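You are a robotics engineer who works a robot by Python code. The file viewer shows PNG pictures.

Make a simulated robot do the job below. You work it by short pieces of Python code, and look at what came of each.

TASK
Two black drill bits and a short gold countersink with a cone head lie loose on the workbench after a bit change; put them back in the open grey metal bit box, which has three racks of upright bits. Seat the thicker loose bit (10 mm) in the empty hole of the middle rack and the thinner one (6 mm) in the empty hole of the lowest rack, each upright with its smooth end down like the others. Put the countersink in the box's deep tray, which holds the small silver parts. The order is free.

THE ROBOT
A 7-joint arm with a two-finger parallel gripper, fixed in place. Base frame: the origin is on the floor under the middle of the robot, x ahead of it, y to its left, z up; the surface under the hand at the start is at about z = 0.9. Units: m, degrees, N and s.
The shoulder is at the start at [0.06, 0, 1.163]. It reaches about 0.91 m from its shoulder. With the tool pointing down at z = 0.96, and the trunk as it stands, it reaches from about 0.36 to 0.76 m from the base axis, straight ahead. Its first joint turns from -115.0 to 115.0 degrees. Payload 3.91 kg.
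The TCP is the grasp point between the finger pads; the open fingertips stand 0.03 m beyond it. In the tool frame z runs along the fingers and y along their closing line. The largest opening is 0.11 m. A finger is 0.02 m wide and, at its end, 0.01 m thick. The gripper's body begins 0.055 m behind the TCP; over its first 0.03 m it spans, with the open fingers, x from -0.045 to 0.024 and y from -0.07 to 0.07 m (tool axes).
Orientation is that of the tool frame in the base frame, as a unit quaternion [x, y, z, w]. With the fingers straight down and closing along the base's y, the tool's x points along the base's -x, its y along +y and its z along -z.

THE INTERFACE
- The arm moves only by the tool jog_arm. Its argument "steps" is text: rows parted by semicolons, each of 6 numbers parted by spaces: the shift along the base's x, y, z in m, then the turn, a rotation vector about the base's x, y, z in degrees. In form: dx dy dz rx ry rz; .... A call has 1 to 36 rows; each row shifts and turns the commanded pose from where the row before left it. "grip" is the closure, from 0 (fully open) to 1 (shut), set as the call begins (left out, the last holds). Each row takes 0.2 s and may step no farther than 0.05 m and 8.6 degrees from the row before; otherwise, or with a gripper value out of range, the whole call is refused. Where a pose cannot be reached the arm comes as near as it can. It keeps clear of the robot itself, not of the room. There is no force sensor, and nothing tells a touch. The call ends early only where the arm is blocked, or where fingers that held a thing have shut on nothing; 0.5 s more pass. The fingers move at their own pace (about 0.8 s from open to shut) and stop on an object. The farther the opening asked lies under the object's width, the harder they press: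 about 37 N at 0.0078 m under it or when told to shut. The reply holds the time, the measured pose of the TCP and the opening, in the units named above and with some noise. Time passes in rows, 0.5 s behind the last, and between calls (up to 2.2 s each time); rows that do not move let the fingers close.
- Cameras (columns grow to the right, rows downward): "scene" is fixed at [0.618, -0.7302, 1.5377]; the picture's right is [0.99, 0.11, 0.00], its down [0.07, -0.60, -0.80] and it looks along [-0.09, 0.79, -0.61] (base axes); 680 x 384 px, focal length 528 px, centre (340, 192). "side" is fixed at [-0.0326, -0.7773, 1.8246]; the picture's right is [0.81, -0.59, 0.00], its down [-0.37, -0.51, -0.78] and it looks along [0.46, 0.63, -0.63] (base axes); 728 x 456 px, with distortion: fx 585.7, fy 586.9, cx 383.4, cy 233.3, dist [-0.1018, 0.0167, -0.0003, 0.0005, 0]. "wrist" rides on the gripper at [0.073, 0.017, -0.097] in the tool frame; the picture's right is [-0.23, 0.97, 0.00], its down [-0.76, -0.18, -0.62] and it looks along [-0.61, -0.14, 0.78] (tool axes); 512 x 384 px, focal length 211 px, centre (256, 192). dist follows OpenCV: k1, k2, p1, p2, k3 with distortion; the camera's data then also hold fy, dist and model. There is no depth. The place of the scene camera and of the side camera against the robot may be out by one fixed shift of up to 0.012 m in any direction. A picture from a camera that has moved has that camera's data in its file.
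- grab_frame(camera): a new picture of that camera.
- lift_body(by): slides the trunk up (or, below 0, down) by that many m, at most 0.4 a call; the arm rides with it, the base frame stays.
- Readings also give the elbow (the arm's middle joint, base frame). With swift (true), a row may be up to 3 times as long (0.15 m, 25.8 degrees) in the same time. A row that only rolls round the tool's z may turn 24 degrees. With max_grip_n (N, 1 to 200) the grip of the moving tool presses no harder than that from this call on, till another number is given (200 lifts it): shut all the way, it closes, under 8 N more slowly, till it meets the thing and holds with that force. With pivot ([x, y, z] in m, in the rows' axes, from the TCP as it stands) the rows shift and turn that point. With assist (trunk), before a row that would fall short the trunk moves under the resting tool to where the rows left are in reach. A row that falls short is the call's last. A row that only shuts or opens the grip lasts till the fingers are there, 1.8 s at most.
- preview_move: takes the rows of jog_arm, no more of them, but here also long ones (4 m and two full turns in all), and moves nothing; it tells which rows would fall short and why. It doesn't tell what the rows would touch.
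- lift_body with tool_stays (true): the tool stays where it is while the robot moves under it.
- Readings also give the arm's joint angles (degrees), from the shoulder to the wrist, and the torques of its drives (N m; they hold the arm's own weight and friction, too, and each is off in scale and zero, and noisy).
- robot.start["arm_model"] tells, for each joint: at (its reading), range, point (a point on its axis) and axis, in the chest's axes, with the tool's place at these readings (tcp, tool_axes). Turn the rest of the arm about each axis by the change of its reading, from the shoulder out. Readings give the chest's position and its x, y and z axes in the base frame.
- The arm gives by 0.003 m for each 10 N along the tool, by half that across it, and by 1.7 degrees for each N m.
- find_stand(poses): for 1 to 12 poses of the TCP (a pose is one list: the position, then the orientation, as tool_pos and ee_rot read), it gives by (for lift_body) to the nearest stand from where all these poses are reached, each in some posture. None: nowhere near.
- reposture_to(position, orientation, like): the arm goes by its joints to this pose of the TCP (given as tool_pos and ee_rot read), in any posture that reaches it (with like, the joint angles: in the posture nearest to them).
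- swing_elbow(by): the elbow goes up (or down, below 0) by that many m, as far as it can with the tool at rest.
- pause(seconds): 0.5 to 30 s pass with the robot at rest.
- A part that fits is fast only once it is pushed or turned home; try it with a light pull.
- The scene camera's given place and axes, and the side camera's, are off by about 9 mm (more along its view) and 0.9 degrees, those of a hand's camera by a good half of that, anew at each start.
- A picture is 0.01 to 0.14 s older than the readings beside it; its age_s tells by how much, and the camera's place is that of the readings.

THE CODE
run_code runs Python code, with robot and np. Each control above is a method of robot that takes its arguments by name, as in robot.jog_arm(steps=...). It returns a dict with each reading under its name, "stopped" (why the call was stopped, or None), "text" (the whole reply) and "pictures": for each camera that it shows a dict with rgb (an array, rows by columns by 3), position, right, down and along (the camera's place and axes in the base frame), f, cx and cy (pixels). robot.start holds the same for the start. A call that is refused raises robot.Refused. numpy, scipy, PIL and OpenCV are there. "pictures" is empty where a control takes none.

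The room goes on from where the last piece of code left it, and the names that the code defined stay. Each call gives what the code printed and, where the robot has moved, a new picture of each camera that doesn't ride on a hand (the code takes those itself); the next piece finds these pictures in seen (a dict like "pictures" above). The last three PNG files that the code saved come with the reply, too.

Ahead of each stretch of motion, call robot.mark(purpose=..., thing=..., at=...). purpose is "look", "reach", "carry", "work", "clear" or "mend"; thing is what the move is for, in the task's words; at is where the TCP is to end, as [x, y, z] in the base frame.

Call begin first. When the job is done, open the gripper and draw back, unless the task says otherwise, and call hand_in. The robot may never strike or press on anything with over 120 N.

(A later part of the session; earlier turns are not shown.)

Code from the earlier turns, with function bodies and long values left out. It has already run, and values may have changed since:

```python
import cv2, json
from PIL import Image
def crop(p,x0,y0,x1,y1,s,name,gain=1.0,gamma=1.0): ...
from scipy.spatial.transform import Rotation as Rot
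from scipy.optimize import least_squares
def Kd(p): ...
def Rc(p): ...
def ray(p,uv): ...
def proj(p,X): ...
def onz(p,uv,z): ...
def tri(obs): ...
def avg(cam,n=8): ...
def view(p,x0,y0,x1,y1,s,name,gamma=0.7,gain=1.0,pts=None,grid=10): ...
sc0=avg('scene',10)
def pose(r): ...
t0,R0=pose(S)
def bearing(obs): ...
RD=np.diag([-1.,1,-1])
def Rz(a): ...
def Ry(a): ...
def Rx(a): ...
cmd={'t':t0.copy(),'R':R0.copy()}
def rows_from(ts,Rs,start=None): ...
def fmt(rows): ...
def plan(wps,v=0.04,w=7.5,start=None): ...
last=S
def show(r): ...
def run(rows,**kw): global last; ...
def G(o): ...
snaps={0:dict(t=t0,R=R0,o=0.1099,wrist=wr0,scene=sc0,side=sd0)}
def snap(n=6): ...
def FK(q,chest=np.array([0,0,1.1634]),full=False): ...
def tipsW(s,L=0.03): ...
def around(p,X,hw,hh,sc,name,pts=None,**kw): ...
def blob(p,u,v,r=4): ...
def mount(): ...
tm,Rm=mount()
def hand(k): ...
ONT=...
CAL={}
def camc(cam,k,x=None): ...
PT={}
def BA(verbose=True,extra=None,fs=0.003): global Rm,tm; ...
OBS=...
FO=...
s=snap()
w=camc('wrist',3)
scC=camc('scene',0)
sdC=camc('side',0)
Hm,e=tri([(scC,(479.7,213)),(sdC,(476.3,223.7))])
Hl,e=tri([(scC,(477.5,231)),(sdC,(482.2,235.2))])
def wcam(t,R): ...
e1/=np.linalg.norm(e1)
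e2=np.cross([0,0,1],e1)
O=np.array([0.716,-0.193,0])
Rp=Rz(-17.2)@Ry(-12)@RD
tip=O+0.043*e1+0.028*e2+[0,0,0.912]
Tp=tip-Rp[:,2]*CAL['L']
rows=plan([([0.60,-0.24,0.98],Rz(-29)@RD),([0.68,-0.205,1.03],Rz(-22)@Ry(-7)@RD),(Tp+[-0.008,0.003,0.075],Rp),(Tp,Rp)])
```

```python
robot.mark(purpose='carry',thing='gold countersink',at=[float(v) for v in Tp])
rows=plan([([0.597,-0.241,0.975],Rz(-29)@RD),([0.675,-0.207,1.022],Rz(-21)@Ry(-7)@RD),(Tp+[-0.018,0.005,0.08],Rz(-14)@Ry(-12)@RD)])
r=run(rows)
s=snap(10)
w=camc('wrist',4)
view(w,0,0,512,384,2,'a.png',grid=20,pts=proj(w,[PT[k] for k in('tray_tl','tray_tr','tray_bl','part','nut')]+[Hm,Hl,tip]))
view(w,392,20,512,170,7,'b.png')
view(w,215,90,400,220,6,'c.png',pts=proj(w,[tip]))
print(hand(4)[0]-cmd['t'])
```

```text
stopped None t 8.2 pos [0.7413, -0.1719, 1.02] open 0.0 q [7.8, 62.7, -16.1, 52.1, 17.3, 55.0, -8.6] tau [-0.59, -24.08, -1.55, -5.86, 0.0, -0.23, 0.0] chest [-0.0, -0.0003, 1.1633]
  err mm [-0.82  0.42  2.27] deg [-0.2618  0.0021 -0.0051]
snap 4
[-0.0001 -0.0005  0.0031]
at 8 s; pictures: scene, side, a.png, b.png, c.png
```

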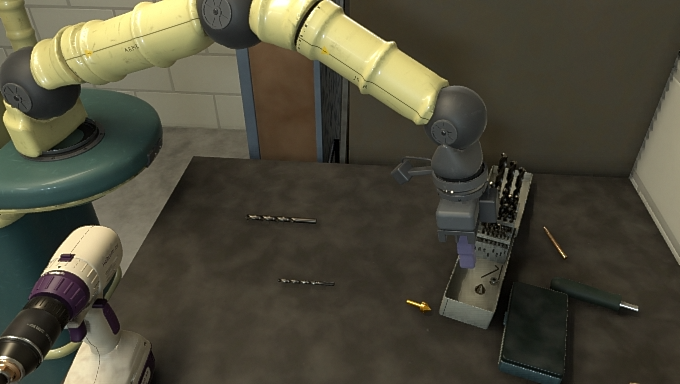

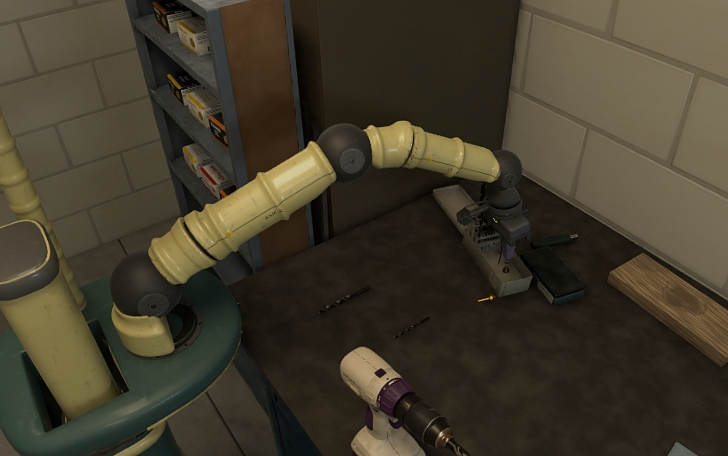

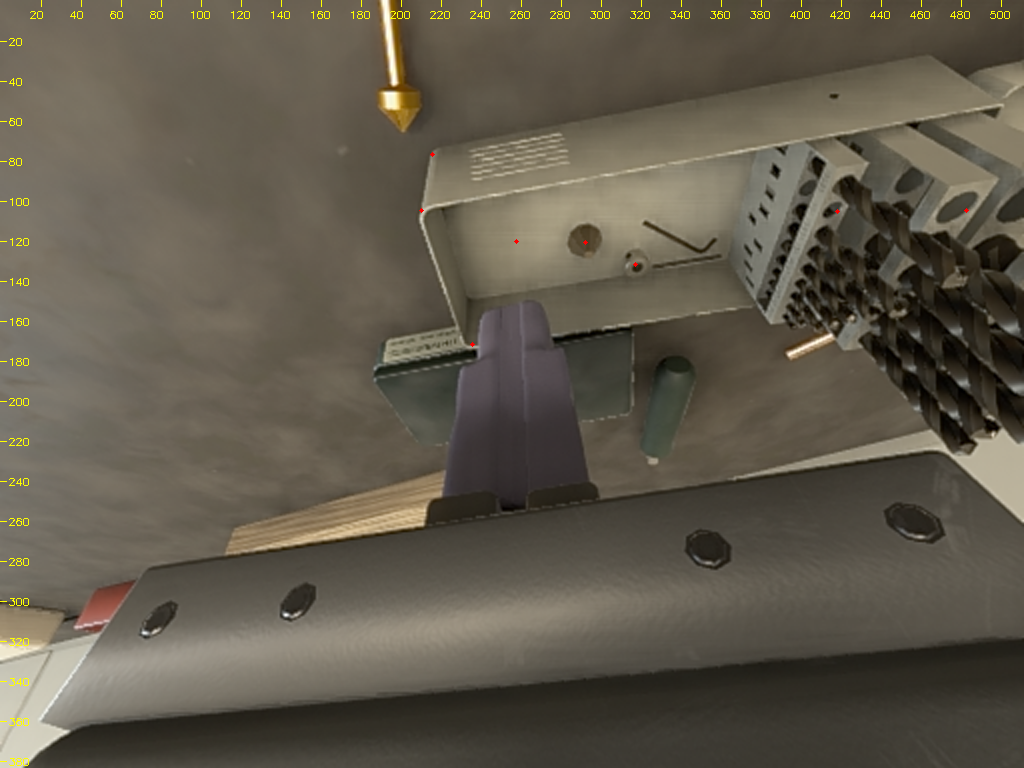

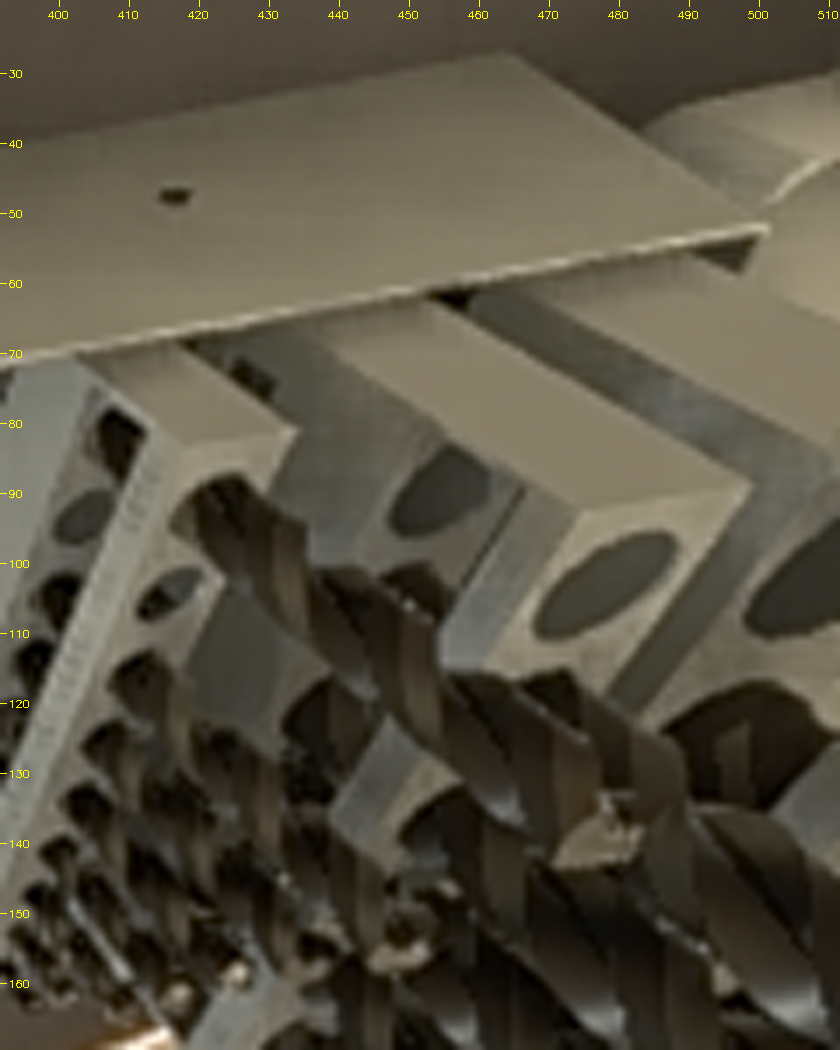

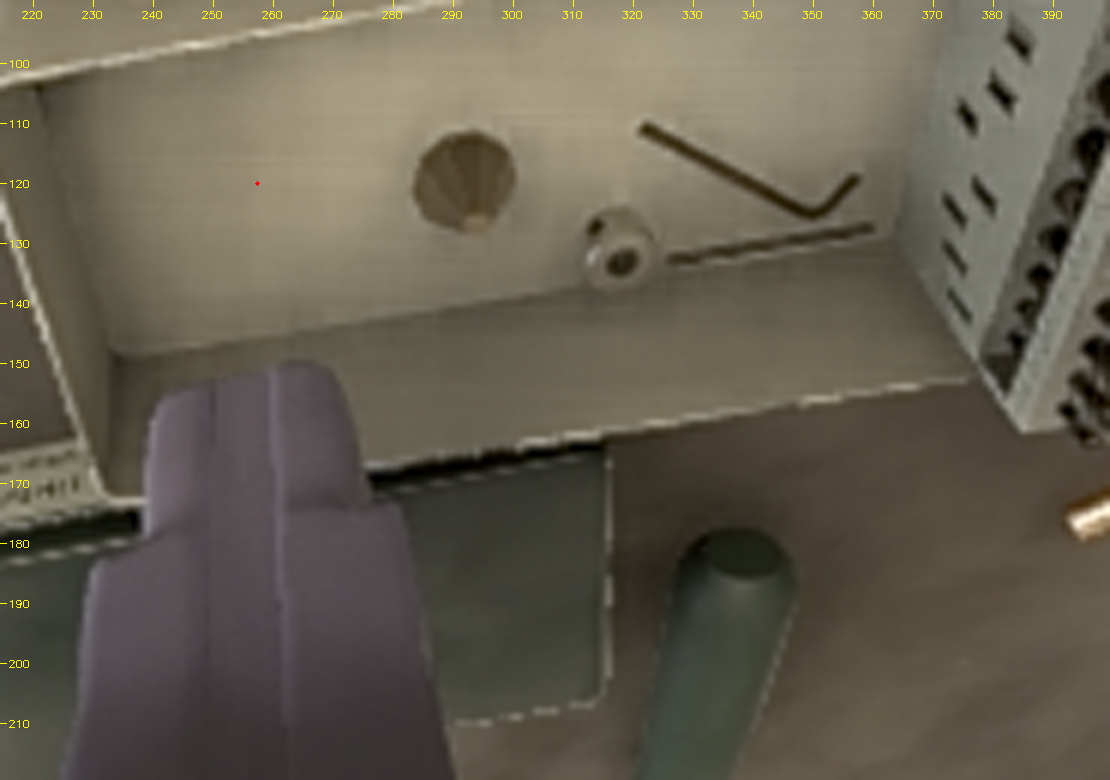

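```python
print(r['text'])
s3=snaps[3]; s3h=dict(s3); s3h['t'],s3h['R']=hand(3)
a=around(camc('scene',3),s3['t']-[0,0,0.02],25,25,12,'t.png',np.vstack([tipsW(s3h,CAL['L']),PT['cs_tip'],PT['cs_end']]))
b=around(camc('side',3),s3['t']-[0,0,0.02],25,25,12,'t.png',np.vstack([tipsW(s3h,CAL['L']),PT['cs_tip'],PT['cs_end']]))
a0=around(camc('scene',0),s3['t']-[0,0,0.02],25,25,12,'t.png',np.vstack([tipsW(s3h,CAL['L']),PT['cs_tip'],PT['cs_end']]))
b0=around(camc('side',0),s3['t']-[0,0,0.02],25,25,12,'t.png',np.vstack([tipsW(s3h,CAL['L']),PT['cs_tip'],PT['cs_end']]))
c=view(s['scene'],398,285,448,325,12,'t.png'); d=view(s['side'],465,278,515,318,12,'t.png')
Image.fromarray(np.vstack([np.hstack([a,b]),np.hstack([a0,b0])])).save('a.png')
Image.fromarray(np.hstack([c,d])).save('b.png')
view(s['wrist'],160,0,250,115,8,'c.png')
```

```text
time_s: 8.2
tool_pos: [0.7413, -0.1719, 1.02]
ee_rot: [0.121, 0.987, -0.015, 0.104]
opening: 0.0
joint angles: [7.8, 62.7, -16.1, 52.1, 17.3, 55.0, -8.6]
joint torques: [-0.59, -24.08, -1.55, -5.86, 0.0, -0.23, 0.0]
elbow: [0.4164, -0.0609, 1.3093]
joints allow a turn about the tool's z of: [200.0, -190.0]
trunk travel left (down, up): [-0.748, 0.242]
chest position: [-0.0, -0.0003, 1.1633]
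chest axes: [[1.0, 0.0, 0.0], [0.0, 1.0, -0.0001], [0.0, 0.0001, 1.0]]
at 8 s; pictures: a.png, b.png, c.png
```

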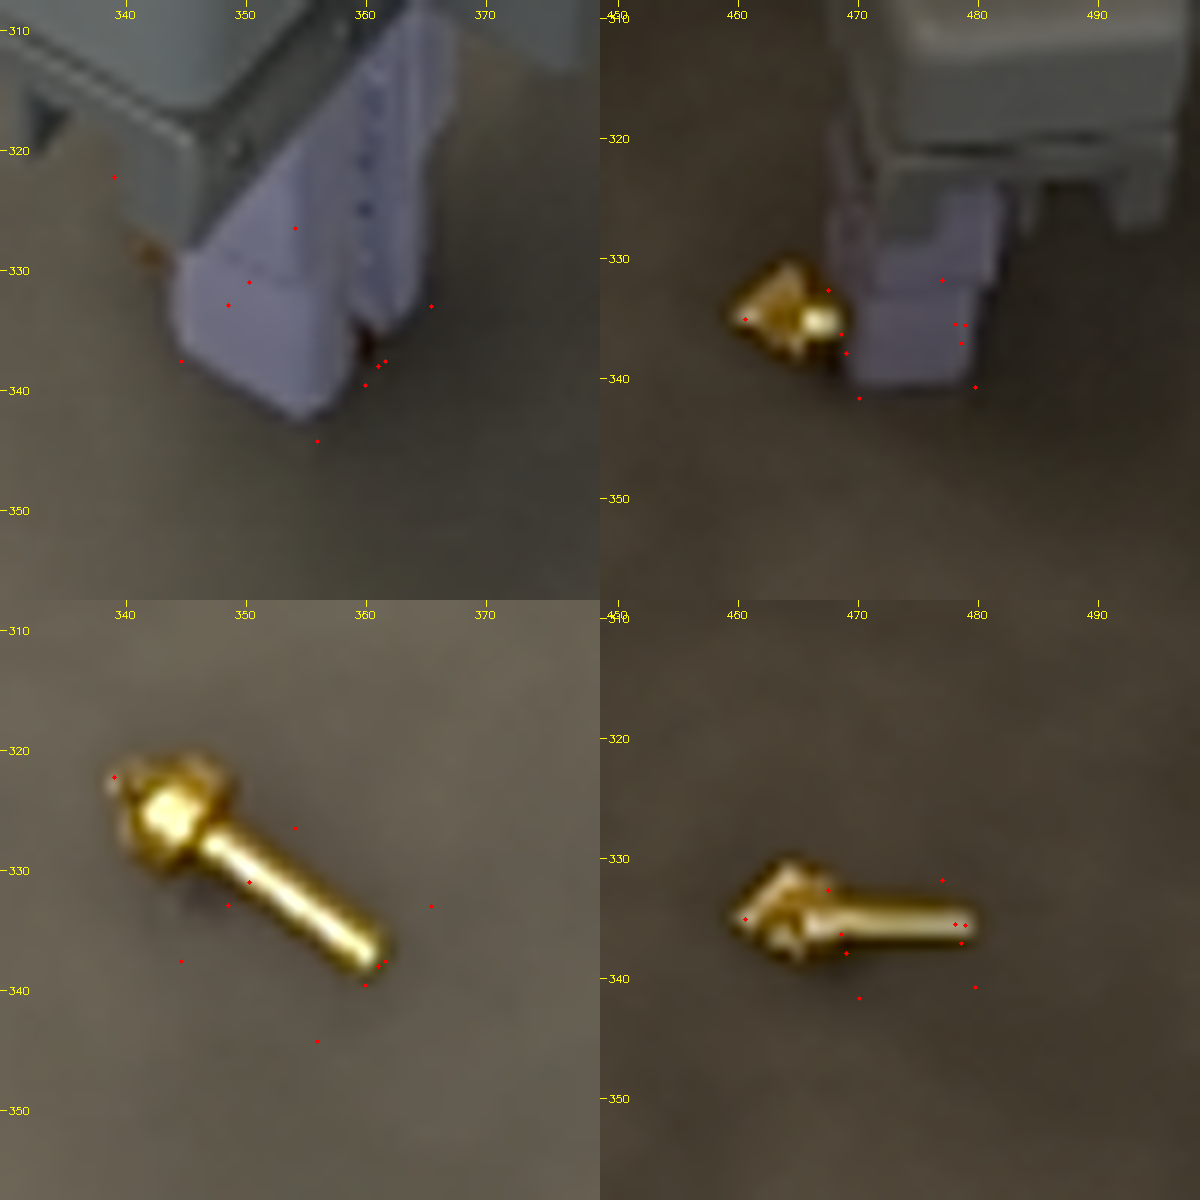

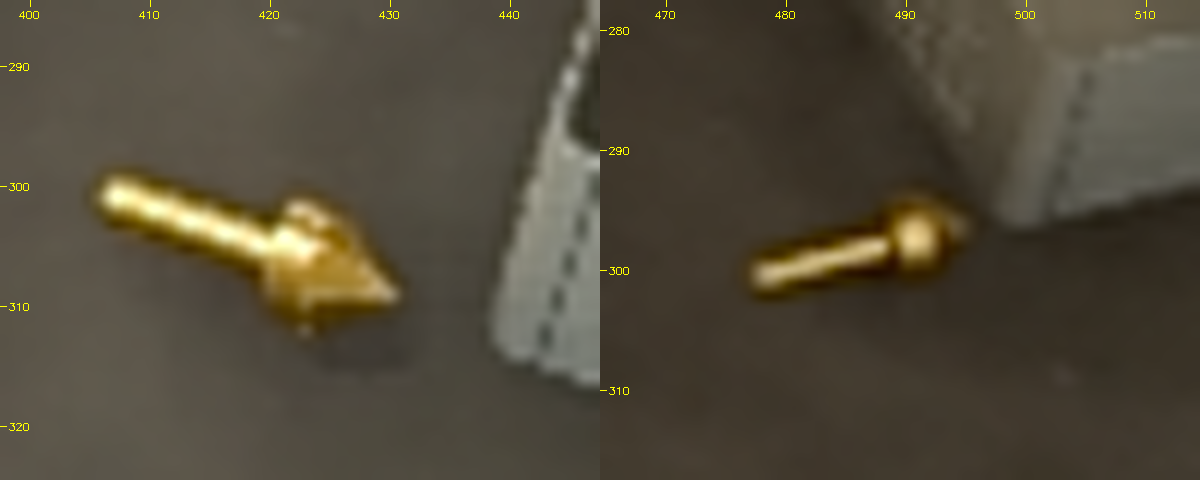

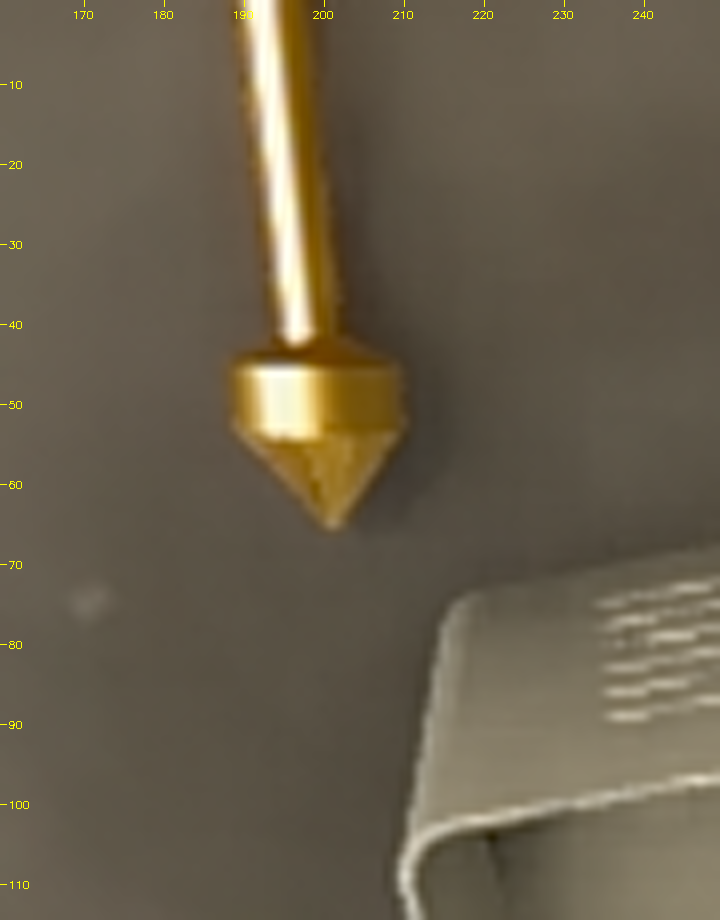

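```python
for k in snaps:
    s_=snaps[k]; print(k,s_['R'].T@(s_['wrist']['position']-s_['t']), Rot.from_matrix(s_['R'].T@Rc(s_['wrist'])@Rm.T).as_rotvec(degrees=True), 'world',1000*(s_['wrist']['position']-s_['t']-s_['R']@np.array([0.073,0.017,-0.097])))
from scipy.ndimage import gaussian_filter, map_coordinates
def ortho(p,x0,x1,y0,y1,z,res=0.0005):
    xs=np.arange(x0,x1,res);ys=np.arange(y1,y0,-res);X,Y=np.meshgrid(xs,ys)
    Pc=(np.c_[X.ravel(),Y.ravel(),np.full(X.size,z)]-p['position'])@Rc(p)
    if 'dist' in p: uv=proj(p,np.c_[X.ravel(),Y.ravel(),np.full(X.size,z)])
    else: uv=Pc[:,:2]/Pc[:,2:]*p['f']+[p['cx'],p['cy']]
    m=uv.reshape(X.shape+(2,)).astype(np.float32)
    return cv2.remap(p['rgb'].astype(np.float32),m[...,0],m[...,1],cv2.INTER_CUBIC),m
ims=[]
for k in (1,2,3,4):
    im,m=ortho(camc('wrist',k),0.42,0.82,-0.42,-0.05,CAL['zt'],0.0007); g=im.mean(2); g=(gaussian_filter(g,1.5)+1)/(gaussian_filter(g,25)+1)
    ims.append(np.clip(128+(g-1)*900,0,255).astype(np.uint8))
Image.fromarray(np.vstack([np.hstack(ims[:2]),np.hstack(ims[2:])])).save('a.png')
print(blob(snaps[3]['wrist'],359,228),blob(snaps[4]['wrist'],171,74,5),proj(camc('wrist',3),PT['speck']),proj(camc('wrist',4),PT['speck']))
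Image.fromarray(np.hstack([view(snaps[k]['wrist'],225,135,285,195,10,'t.png') for k in(3,4)])).save('b.png')
```

```text
0 [ 0.0719  0.0186 -0.098 ] [-0.0304  0.0664 -0.0134] world [1.1 1.6 1. ]
1 [ 0.0728  0.0173 -0.098 ] [-0.0366  0.0127  0.024 ] world [0.2654 0.1981 1.011 ]
2 [ 0.0744  0.0174 -0.0985] [ 0.0671 -0.0791 -0.0106] world [-0.9721  1.0488  1.5082]
3 [ 0.0742  0.0183 -0.0979] [ 0.0686 -0.0344  0.0707] world [-0.4334  1.6984  0.8975]
4 [ 0.0721  0.0166 -0.0981] [ 0.0631 -0.0413 -0.1361] world [ 0.5331 -0.5199  1.2717]
[359.2694 228.4736] [170.4418  74.7285] [[360.284  229.6105]] [[170.292   72.0237]]
at 8 s; pictures: a.png, t.png, b.png
```

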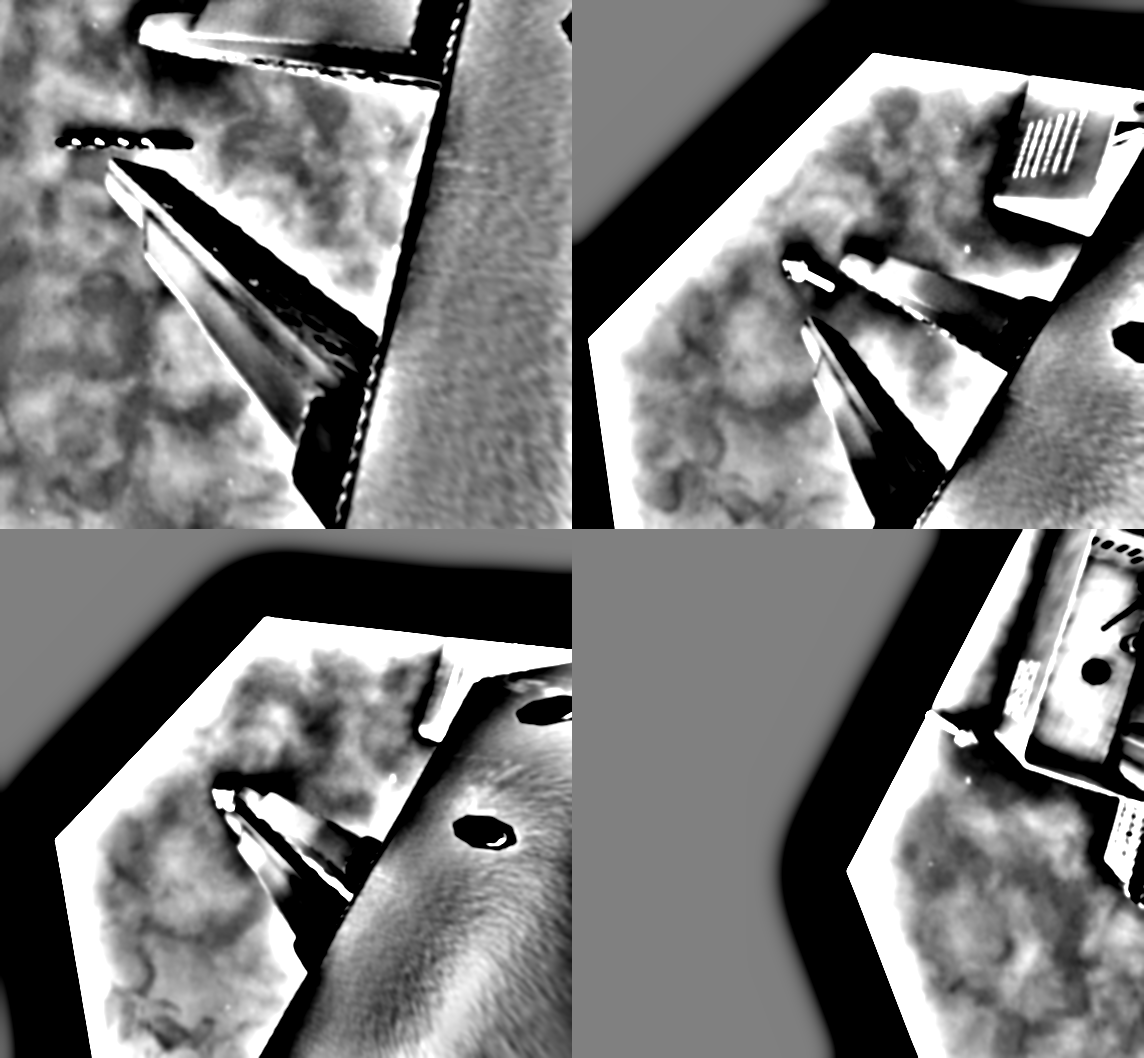

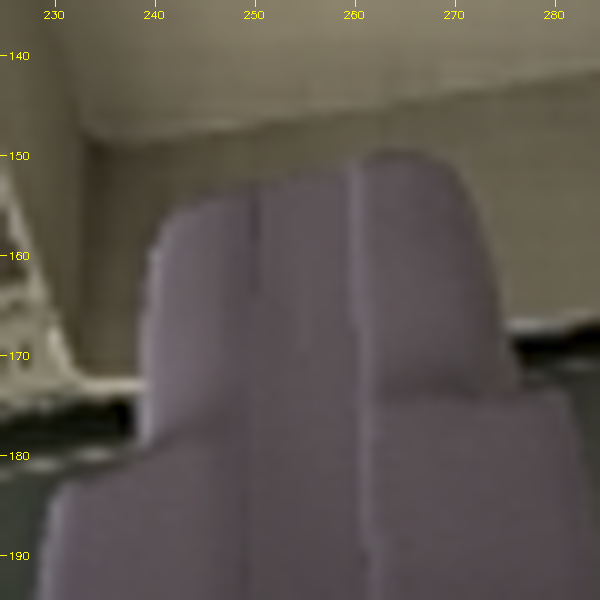

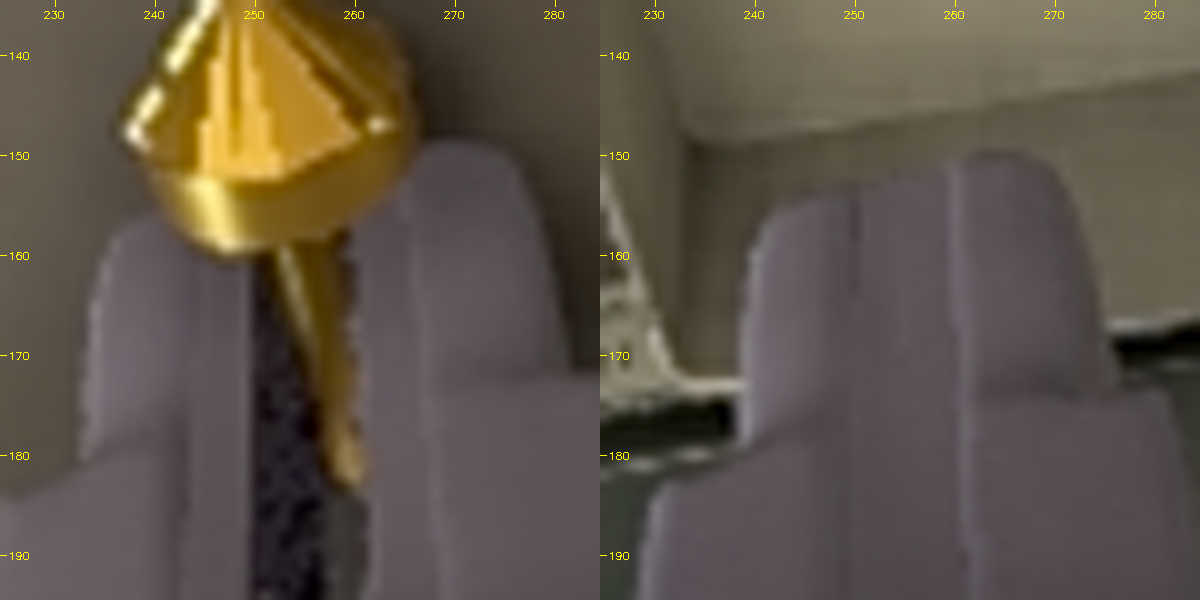

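```python
cands={'speck':PT['speck'],'speck2':[0.6895,-0.141,0.905],'speck3':[0.581,-0.387,0.905],'speck4':[0.671,-0.284,0.905],'speck5':[0.523,-0.299,0.905],'speck6':[0.442,-0.407,0.905]}
rowsI=[]
for n,X in cands.items():
    row=[]
    for cam,k in[('wrist',0),('wrist',1),('wrist',2),('wrist',3),('wrist',4),('scene',0),('side',0)]:
        p=camc(cam,k);u,v=proj(p,X)[0];H,W=p['rgb'].shape[:2];u=int(round(u));v=int(round(v))
        if 10<u<W-11 and 10<v<H-11:
            g=p['rgb'].mean(2)[v-10:v+11,u-10:u+11];g=g-gaussian_filter(g,3)
            j=np.unravel_index(np.argmax(gaussian_filter(g,0.7)[5:16,5:16]),(11,11));b=blob(p,u-5+j[1],v-5+j[0],3)
            print(n,cam,k,(u,v),np.round(b,2),round(g[5:16,5:16].max(),1))
            row.append(cv2.resize(np.clip(100+g*25,0,255).astype(np.uint8),(147,147),interpolation=cv2.INTER_NEAREST))
        else: row.append(np.zeros((147,147),np.uint8))
    rowsI.append(np.hstack(row))
Image.fromarray(np.vstack(rowsI)).save('a.png')
Image.fromarray(np.vstack([view(snaps[2]['wrist'],402,160,512,225,9,'c.png'),view(snaps[4]['wrist'],200,55,310,135,9,'c.png')])).save('b.png')
view(snaps[3]['wrist'],402,185,512,250,9,'c.png')
```

```text
speck wrist 0 (158, 270) [157.08 268.11] 29.0
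speck wrist 1 (252, 255) [250.32 254.61] 15.1
speck wrist 2 (349, 198) [349.   198.17] 12.9
speck wrist 3 (360, 230) [359.25 228.48] 14.4
speck wrist 4 (170, 72) [170.48  74.81] 15.8
speck scene 0 (427, 330) [427.23 329.62] 19.1
speck side 0 (503, 309) [502.83 310.65] 7.9
speck2 wrist 0 (183, 265) [180.73 264.6 ] 15.0
speck2 wrist 1 (292, 240) [290.47 239.05] 8.6
speck2 wrist 2 (439, 137) [440.08 135.31] 5.8
speck2 wrist 3 (473, 166) [470.83 164.82] 6.3
speck2 scene 0 (422, 288) [420.21 288.17] 8.6
speck2 side 0 (475, 288) [473.43 290.25] 4.1
speck3 wrist 0 (83, 255) [ 77.58 248.99] 4.3
speck3 wrist 1 (142, 246) [142.35 246.76] 6.9
speck3 wrist 2 (157, 223) [155.93 221.19] 9.2
speck3 wrist 3 (137, 251) [136.94 248.78] 8.5
speck3 side 0 (521, 385) [522.6  385.07] 2.6
speck4 wrist 0 (135, 268) [140.99 272.98] 20.4
speck4 wrist 1 (218, 257) [224.22 257.97] 23.7
speck4 wrist 2 (285, 216) [290.71 213.46] 9.4
speck4 wrist 3 (286, 247) [291.6 251.6] 15.1
speck4 wrist 4 (95, 80) [94.24 79.89] 8.0
speck4 scene 0 (411, 364) [409.3  362.08] 8.1
speck4 side 0 (515, 331) [512.34 338.13] 2.4
speck5 wrist 0 (96, 237) [ 94.38 241.75] 5.0
speck5 wrist 1 (156, 209) [153.6  215.43] 3.2
speck5 wrist 2 (146, 129) [146.38 129.16] 4.2
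speck5 wrist 3 (118, 150) [120.94 149.72] 3.9
speck5 scene 0 (303, 364) [304.8  363.96] 4.6
speck5 side 0 (468, 370) [473.89 371.62] 2.5
speck6 wrist 0 (33, 223) [ 34.59 227.76] 3.7
speck6 wrist 1 (61, 198) [ 59.99 198.85] 9.4
speck6 side 0 (475, 431) [475.12 430.47] 7.2
at 8 s; pictures: a.png, b.png, c.png
```

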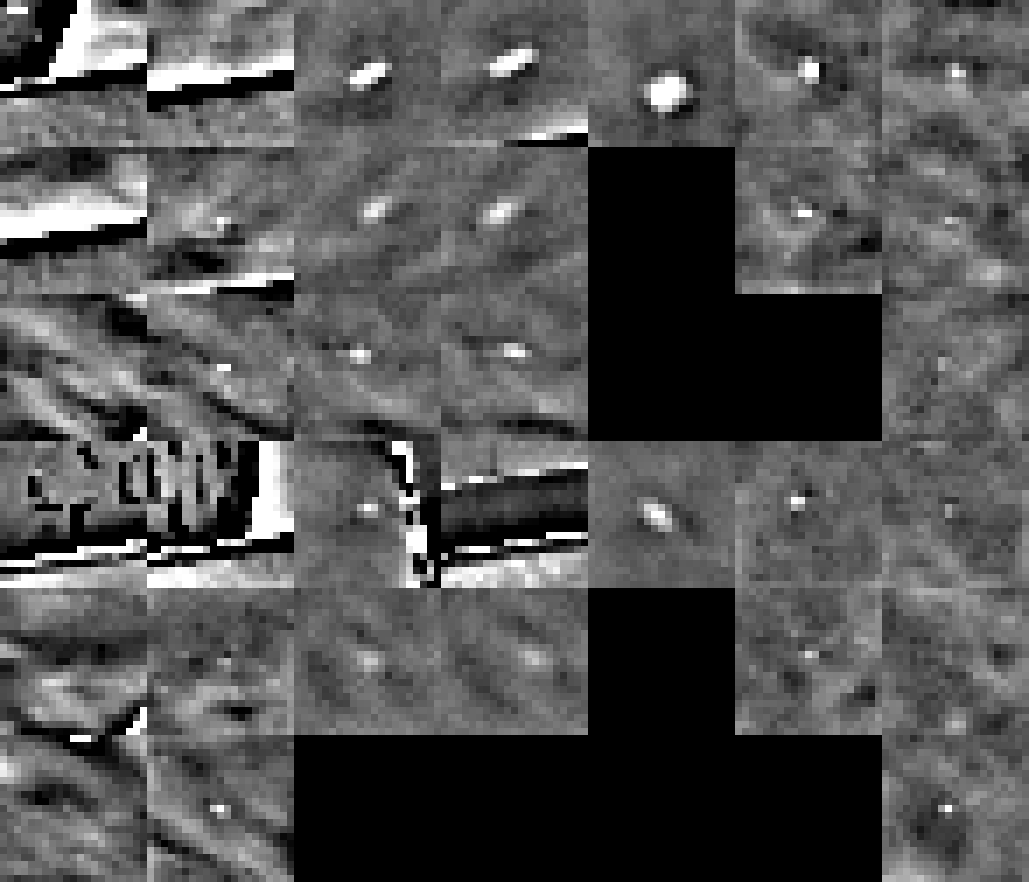

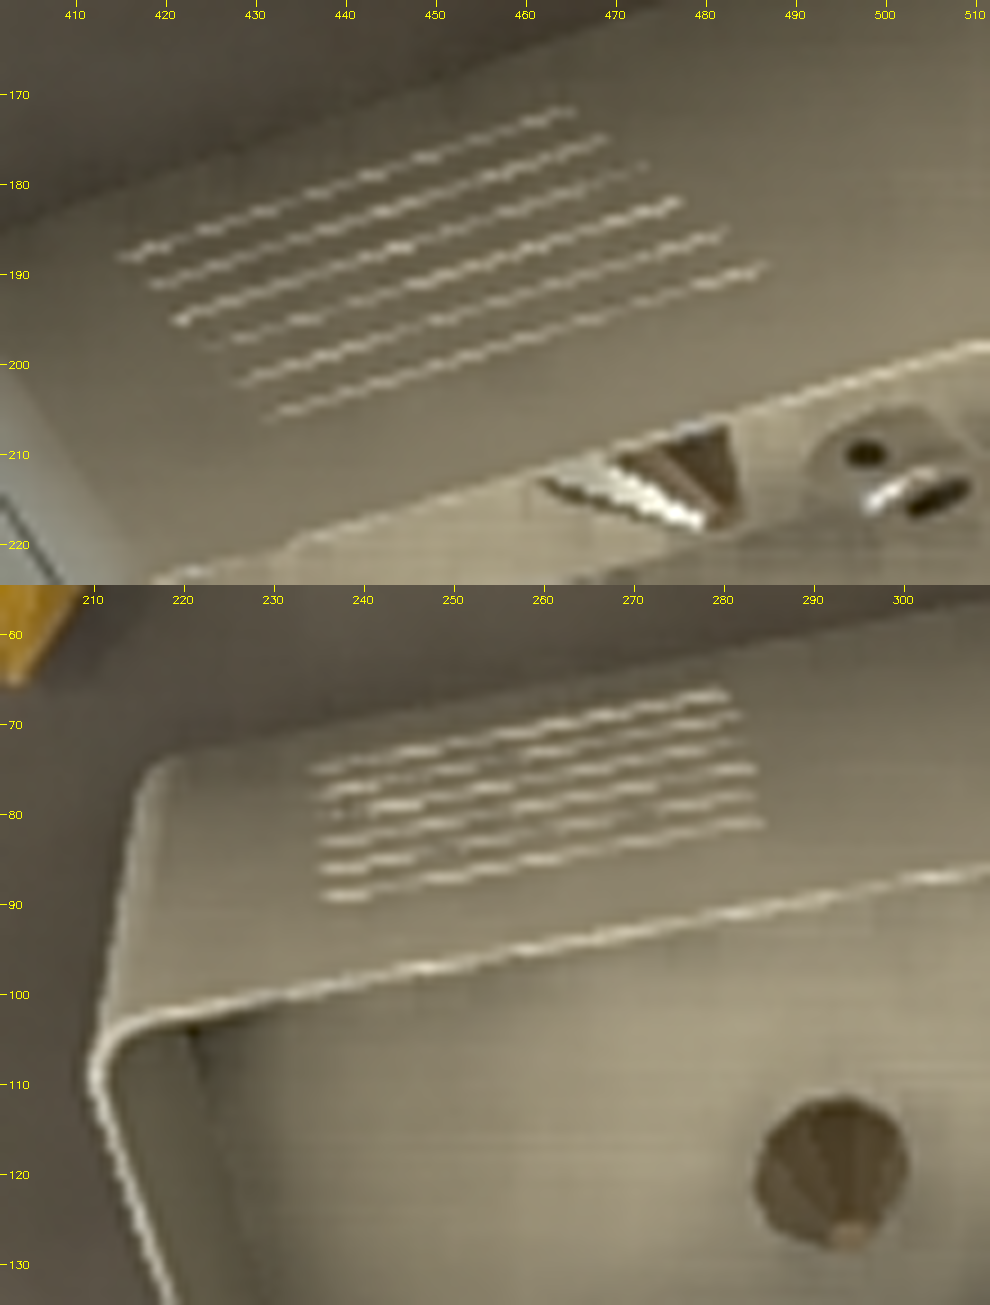

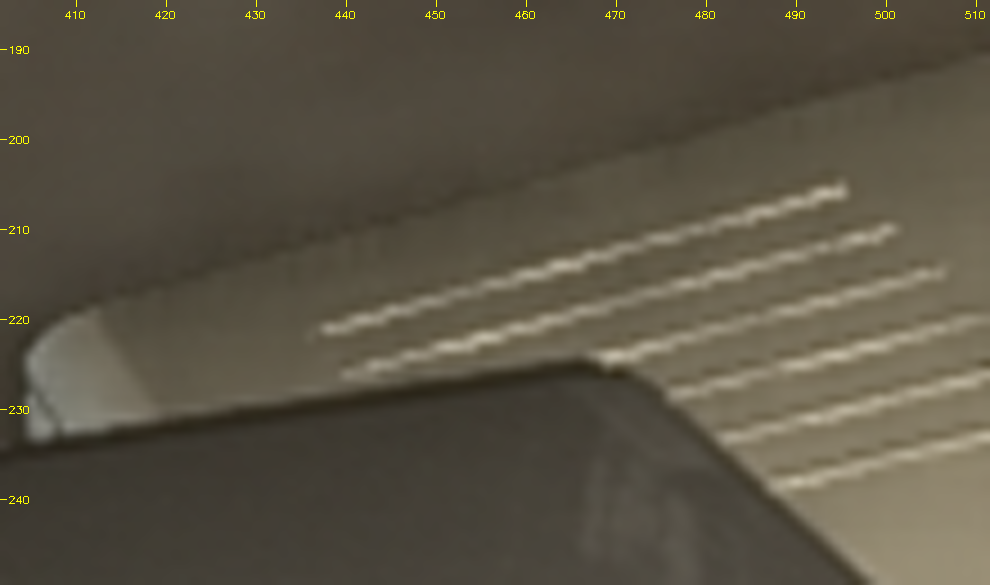

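```python
OBS=[o for o in OBS if o[0]!='speck']
def add(n,*L,sg=0.35):
    for cam,k,u,v in L: OBS.append((n,{'w':'wrist','c':'scene','s':'side'}[cam],k,(u,v),sg))
add('speck',('w',2,349,198.17),('w',3,359.25,228.48),('w',4,170.48,74.81),('c',0,427.23,329.62),('s',0,503.2,308.8))
add('speck2',('w',1,292.3,240.2),('w',2,440.08,135.31),('w',3,470.83,164.82),('c',0,421.5,287),('s',0,474.3,288))
add('speck3',('w',1,142.7,246),('w',2,155.93,221.19),('w',3,136.94,248.78))
add('speck4',('w',2,285,215),('w',4,94.24,79.89),('c',0,409.3,362.08))
add('speck5',('w',2,146.38,129.16),('w',3,120.94,149.72),('c',0,304,363),sg=0.6)
add('speck6',('w',1,60.7,198),('s',0,473.9,431))
for n in['speck']+['speck%d'%i for i in range(2,7)]: ONT[n]=(0,0.0002)
add('st1',('w',2,414.3,188.3),('w',3,436,221.7),('w',4,234.2,75.1),sg=.6)
add('st2',('w',2,465.6,171.5),('w',3,496,205.2),('w',4,280.7,66.5),sg=.6)
add('st3',('w',2,430.6,206),('w',4,235.2,89.3),sg=.6)
add('st4',('w',2,486.8,189.1),('w',4,284.5,80.6),sg=.6)
add('nuttop',('w',2,505.8,214.5),('w',4,318.1,133),sg=.6)
add('conetop',('w',2,481.5,217.5),('w',4,294,126.7),sg=.8)
add('Hm',('w',4,478.2,103),('c',0,479.7,213),('s',0,476.3,223.7),sg=.7)
add('Hl',('w',4,415.8,104.5),('c',0,477.5,231),('s',0,482.2,235.2),sg=.7)
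add('cs2_tip',('w',4,201,65.8),('c',4,431.2,309.3),('s',4,495.3,296),sg=.6)
add('cs2_end',('c',4,405.8,300.5),('s',4,477.3,300.6),sg=.6)
FO+=[('scene',3,1,-1,1,(344,336.8),.8),('scene',3,-1,-1,1,(355.2,343),.8),('side',3,1,-1,1,(469.6,340.8),.8),('side',3,-1,-1,1,(479.2,340.3),.8),('side',2,1,-1,1,(473.6,333.7),.8),('side',2,-1,-1,1,(482.8,333.2),.8),('side',2,1,1,0,(469.4,319.3),.8)]
DP={}
def camx(cam,k,x,d=None):
    p=dict(snaps[k][cam]); R=Rc(p); t=np.array(p['position'])
    if cam=='wrist' and d is not None: t=t+d[:3]; R=Rot.from_rotvec(d[3:]).as_matrix()@R
    t=t+R@x[:3]; R=R@Rot.from_rotvec(x[3:6]).as_matrix()
    p['position']=t;p['right'],p['down'],p['along']=R.T; p['f']=p['f']*(1+x[6])
    p['cx']-=0.5;p['cy']-=0.5
    if 'fy' in p: p['fy']=p['fy']*(1+x[6])
    return p
def camc(cam,k): return camx(cam,k,CAL[cam],DP.get(k))
def handx(k,d=None):
    w=snaps[k]['wrist']; R=Rc(w);t=np.array(w['position'])
    if d is not None: t=t+d[:3]; R=Rot.from_rotvec(d[3:]).as_matrix()@R
    R=R@Rm.T; return t-R@tm,R
def hand(k): return handx(k,DP.get(k))
def wcam(t,R):
    p=dict(snaps[0]['wrist']); x=CAL['wrist']; Rn=R@Rm; p['position']=t+R@tm+Rn@x[:3]; Rn=Rn@Rot.from_rotvec(x[3:6]).as_matrix()
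    p['right'],p['down'],p['along']=Rn.T; p['f']=p['f']*(1+x[6]); p['cx']-=0.5;p['cy']-=0.5; return p
def BA(verbose=None,extra=None,fs=0.002,ps=0.0006,rs=0.0012):
    global tm,Rm,COV
    tm,Rm=mount()
    names=sorted({o[0] for o in OBS})
    X0=[PT[n] if n in PT else tri([(camc(o[1],o[2]),o[3]) for o in OBS if o[0]==n])[0] for n in names]
    keys=sorted({(o[1],o[2]) for o in OBS}|{(o[0],o[1]) for o in FO}); ks=sorted({k for c,k in keys if c=='wrist'}|{o[1] for o in FO}); n0=26+6*len(ks)
    x0=np.r_[CAL['scene'],CAL['side'],CAL['wrist'],CAL['L'],CAL['do'],CAL['hw'],CAL['zt'],0.001,np.zeros(6*len(ks)),np.ravel(X0)]
    OB={key:[o for o in OBS if (o[1],o[2])==key] for key in keys}; FB={key:[o for o in FO if (o[0],o[1])==key] for key in keys}
    def res(x,det=False):
        c={'scene':x[:7],'side':x[7:14],'wrist':x[14:21]};L,do,hw,zt,rd=x[21:26];d=dict(zip(ks,x[26:n0].reshape(-1,6)));X=dict(zip(names,x[n0:].reshape(-1,3)))
        r=[];D=[]
        for key in keys:
            C=camx(key[0],key[1],c[key[0]],d.get(key[1]))
            pts=[X[o[0]] for o in OB[key]];uv=[o[3] for o in OB[key]];sg=[o[4] for o in OB[key]];lab=[o[0] for o in OB[key]]
            if FB[key]: H=handx(key[1],d[key[1]])
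            for cam,k,sx,sy,ou,u,s_ in FB[key]:
                pts.append(H[0]+H[1]@np.array([sx*hw,sy*(snaps[k]['o']/2+do+ou*0.009),L-ou*rd]));uv.append(u);sg.append(s_*(0.6 if cam=='wrist' else 1));lab.append(('F',sx,sy))
            e=proj(C,pts)-np.array(uv); r.append((e/np.array(sg)[:,None]).ravel())
            if det: D+=[(key,l,ee) for l,ee in zip(lab,e)]
        for n,f in(('scene',1.3),('side',1.3),('wrist',0.6)): r.append(c[n]/np.array([.005*f,.005*f,.008*f,.009*f,.009*f,.009*f,fs]))
        r.append([(L-0.03)/0.003,do/0.001,(hw-.01)/.0007,(rd-0.001)/0.001])
        for k in ks: r.append(d[k]/np.array([ps]*3+[rs]*3))
        r.append([(X[n][2]-zt-h)/s_ for n,(h,s_) in ONT.items() if n in X])
        if extra: r.append(extra(X,zt))
        return D if det else np.concatenate(r)
    sol=least_squares(res,x0,x_scale=0.001,loss='soft_l1',f_scale=2,max_nfev=12,ftol=1e-5);x=sol.x
    COV=np.linalg.pinv(sol.jac.T@sol.jac);sd=np.sqrt(np.diag(COV))
    CAL.update(scene=x[:7],side=x[7:14],wrist=x[14:21],L=x[21],do=x[22],hw=x[23],zt=x[24],rd=x[25])
    PT.update(dict(zip(names,x[n0:].reshape(-1,3)))); DP.update(dict(zip(ks,x[26:n0].reshape(-1,6))))
    print('cost',sol.cost,'n',len(sol.fun)-len(x));print(CAL);print('touch z',x[21]+x[24],'+-',np.sqrt(COV[21,21]+COV[24,24]+2*COV[21,24]))
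    for k in ks: print(' d',k,np.round(DP[k][:3]*1000,2),np.round(np.degrees(DP[k][3:]),2),'hand-reading',np.round(1000*(hand(k)[0]-snaps[k]['t']),2),'hand-cmd',np.round(1000*(hand(k)[0]-snaps[k].get('ct',t0)),2))
    for n,e in zip(names,sd[n0:].reshape(-1,3)):
        if verbose is None or n.startswith(tuple(verbose)): print(n,PT[n],np.round(e*1000,1))
    for d in res(x,True):
        if np.abs(d[2]).max()>1.2: print('  res',d)
import time; t_=time.time(); BA(); print(time.time()-t_)
```

```text
cost 28.014616459936665 n 161
{'scene': array([0.0049, 0.0004, 0.0002, 0.0011, 0.0049, 0.0148, 0.0002]), 'side': array([ 0.0035, -0.0004,  0.0045, -0.0029,  0.0004,  0.0058,  0.0002]), 'wrist': array([-0.0025, -0.0004,  0.0051,  0.0029,  0.0013,  0.0095,  0.0006]), 'L': np.float64(0.02509229520632457), 'do': np.float64(0.0006738924561923633), 'hw': np.float64(0.009728820195042912), 'zt': np.float64(0.9054264223618743), 'rd': np.float64(-0.0003189478334014498)}
touch z 0.9305187175681989 +- 0.0006487285398607547
 d 0 [0.18 0.06 0.36] [-0.01 -0.02  0.01] hand-reading [1.23 1.37 0.59] hand-cmd [1.23 1.37 0.59]
 d 1 [-0.15 -0.53 -0.41] [-0.    0.03 -0.03] hand-reading [-0.03 -0.68 -0.17] hand-cmd [0.07 1.72 0.24]
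 d 2 [ 0.38 -0.34 -0.88] [-0.01  0.   -0.  ] hand-reading [-0.71  0.21  0.04] hand-cmd [-0.21 -0.39  0.45]
 d 3 [-0.23  0.18  0.77] [ 0.01 -0.02  0.01] hand-reading [-0.85  1.39  1.03] hand-cmd [0.54 0.3  0.72]
 d 4 [-0.24  0.66  0.11] [ 0.04  0.01 -0.01] hand-reading [ 0.45 -0.18  0.74] hand-cmd [-0.37  0.24  3.01]
Hl [ 0.7764 -0.066   0.9656] [1.5 1.2 2.9]
Hm [ 0.7802 -0.0398  0.9814] [1.7 1.5 2.9]
b1 [ 0.7995 -0.0301  1.0942] [2.8 5.2 4.6]
b2 [ 0.8145 -0.0339  1.0835] [2.9 5.3 4.7]
b3 [ 0.8294 -0.0378  1.075 ] [3.  5.4 4.8]
big_end [0.5003 0.     0.9103] [0.8 0.8 2.5]
big_tip [0.3693 0.0006 0.9102] [0.9 1.  2.6]
chip1 [ 0.3728 -0.3635  0.906 ] [0.8 1.7 2.7]
chip2 [ 0.4127 -0.3724  0.9059] [0.8 1.8 2.7]
conetop [ 0.7788 -0.1479  0.9282] [1.8 0.7 2.8]
corner [0.2025 0.2005 0.9051] [1.1 1.2 2.7]
corner2 [1.117  0.1986 0.9053] [4.3 5.2 3.2]
cs2_end [ 0.6641 -0.1765  0.911 ] [1.1 2.1 3.5]
cs2_tip [ 0.7005 -0.1945  0.9161] [0.7 0.6 2.7]
cs_end [ 0.6002 -0.2498  0.908 ] [0.7 0.6 2.6]
cs_tip [ 0.5665 -0.2302  0.9145] [0.6 0.6 2.7]
lid_l [0.8376 0.1794 0.9332] [3.9 7.7 6.4]
lid_r [0.9127 0.1612 0.9293] [4.6 8.1 6.8]
nut [ 0.801  -0.1307  0.9202] [3.  4.9 5.9]
nuttop [ 0.8013 -0.1291  0.9223] [1.7 0.7 2.8]
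part [ 0.7783 -0.149   0.9187] [2.8 4.6 5.8]
sm_end [ 0.5501 -0.1495  0.9084] [0.8 0.8 2.5]
sm_tip [ 0.4578 -0.1483  0.9077] [0.7 0.7 2.6]
speck [ 0.6962 -0.2245  0.9055] [0.6 0.5 2.5]
speck2 [ 0.6895 -0.141   0.9054] [0.7 0.5 2.5]
speck3 [ 0.5789 -0.3853  0.9054] [0.6 0.9 2.5]
speck4 [ 0.6696 -0.2829  0.9055] [0.6 0.6 2.5]
speck5 [ 0.5235 -0.2981  0.9054] [0.5 0.6 2.5]
speck6 [ 0.4404 -0.4063  0.9055] [0.7 1.  2.5]
st1 [ 0.7189 -0.1761  0.9139] [0.9 0.5 2.6]
st2 [ 0.7307 -0.1396  0.9141] [1.  0.6 2.6]
st3 [ 0.7211 -0.1763  0.9351] [0.9 0.6 2.6]
st4 [ 0.7325 -0.1405  0.9357] [1.  0.6 2.6]
tray_bl [ 0.7156 -0.1933  0.9071] [1.8 1.6 3.4]
tray_br [ 0.7809 -0.2174  0.9091] [2.7 4.2 5.8]
tray_tl [ 0.7177 -0.1961  0.9483] [1.8 1.4 3.1]
tray_tr [ 0.7874 -0.2159  0.945 ] [2.7 4.2 5.6]
1.8351590633392334
at 8 s; pictures: none, as the robot has not moved
```

```python
for a,b in[((322,110.5),(481,277.3)),((350.5,125.3),(498.3,268.7)),((357.5,118.7),(494.5,264.7))]:
    print(tri([(camc('wrist',4),a),(camc('scene',0),b)]))
E=(onz(camc('scene',4),(405.8,300.5),0.9086)+onz(camc('side',4),(477.3,300.6),0.9086))/2
d=PT['cs2_tip']-E; yaw=np.degrees(np.arctan2(d[1],d[0])); u=d*[1,1,0];u/=np.linalg.norm(u); print(E,yaw,np.linalg.norm(d),onz(camc('wrist',4),(199,49.5),0.9135))
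Rg=Rz(yaw)@Ry(-4)@RD
c=PT['cs2_tip']-0.012*u; c[2]=CAL['zt']+0.0012; Tg=c-Rg[:,2]*CAL['L']-[0,0,0.0007]; print(Tg)
robot.mark(purpose='mend',thing='gold countersink',at=[float(v) for v in Tg])
r=run(plan([(Tg+[0.008,0.003,0.062],Rz(yaw+4)@Ry(-5)@RD),(Tg+[0,0,0.026],Rg)],v=0.03),grip=G(0.032))
s=snap(); w=camc('wrist',5)
view(w,0,0,512,384,2,'a.png',grid=20)
around(w,c,50,50,10,'b.png',[PT['cs2_tip'],E,c+[0,0,0.007]]); print(hand(5)[0]-cmd['t'])
```

```text
(array([ 0.784 , -0.1196,  0.9148]), [np.float64(0.00037781500261098455), np.float64(0.00037781500261080224)])
(array([ 0.814 , -0.0977,  0.9149]), [np.float64(0.0003744633873260081), np.float64(0.00037446338732567474)])
(array([ 0.8085, -0.0908,  0.9165]), [np.float64(0.00023032223149336832), np.float64(0.0002303222314932595)])
[ 0.665  -0.1748  0.9086] -29.057509753467244 0.04137383220975001 [ 0.6914 -0.1897  0.9135]
[ 0.6885 -0.1878  0.931 ]
stopped None t 9.4 pos [0.6895, -0.1868, 0.9586] open 0.032 q [8.0, 64.3, -18.4, 60.7, 19.5, 53.9, 1.9] tau [-0.32, -23.61, -1.78, -5.73, -0.08, 0.01, -0.06] chest [0.0001, -0.0003, 1.1633]
  err mm [1.   1.05 1.64] deg [0.018  0.2086 0.2035]
snap 5
[0.0008 0.0016 0.0011]
at 9 s; pictures: scene, side, a.png, b.png
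```

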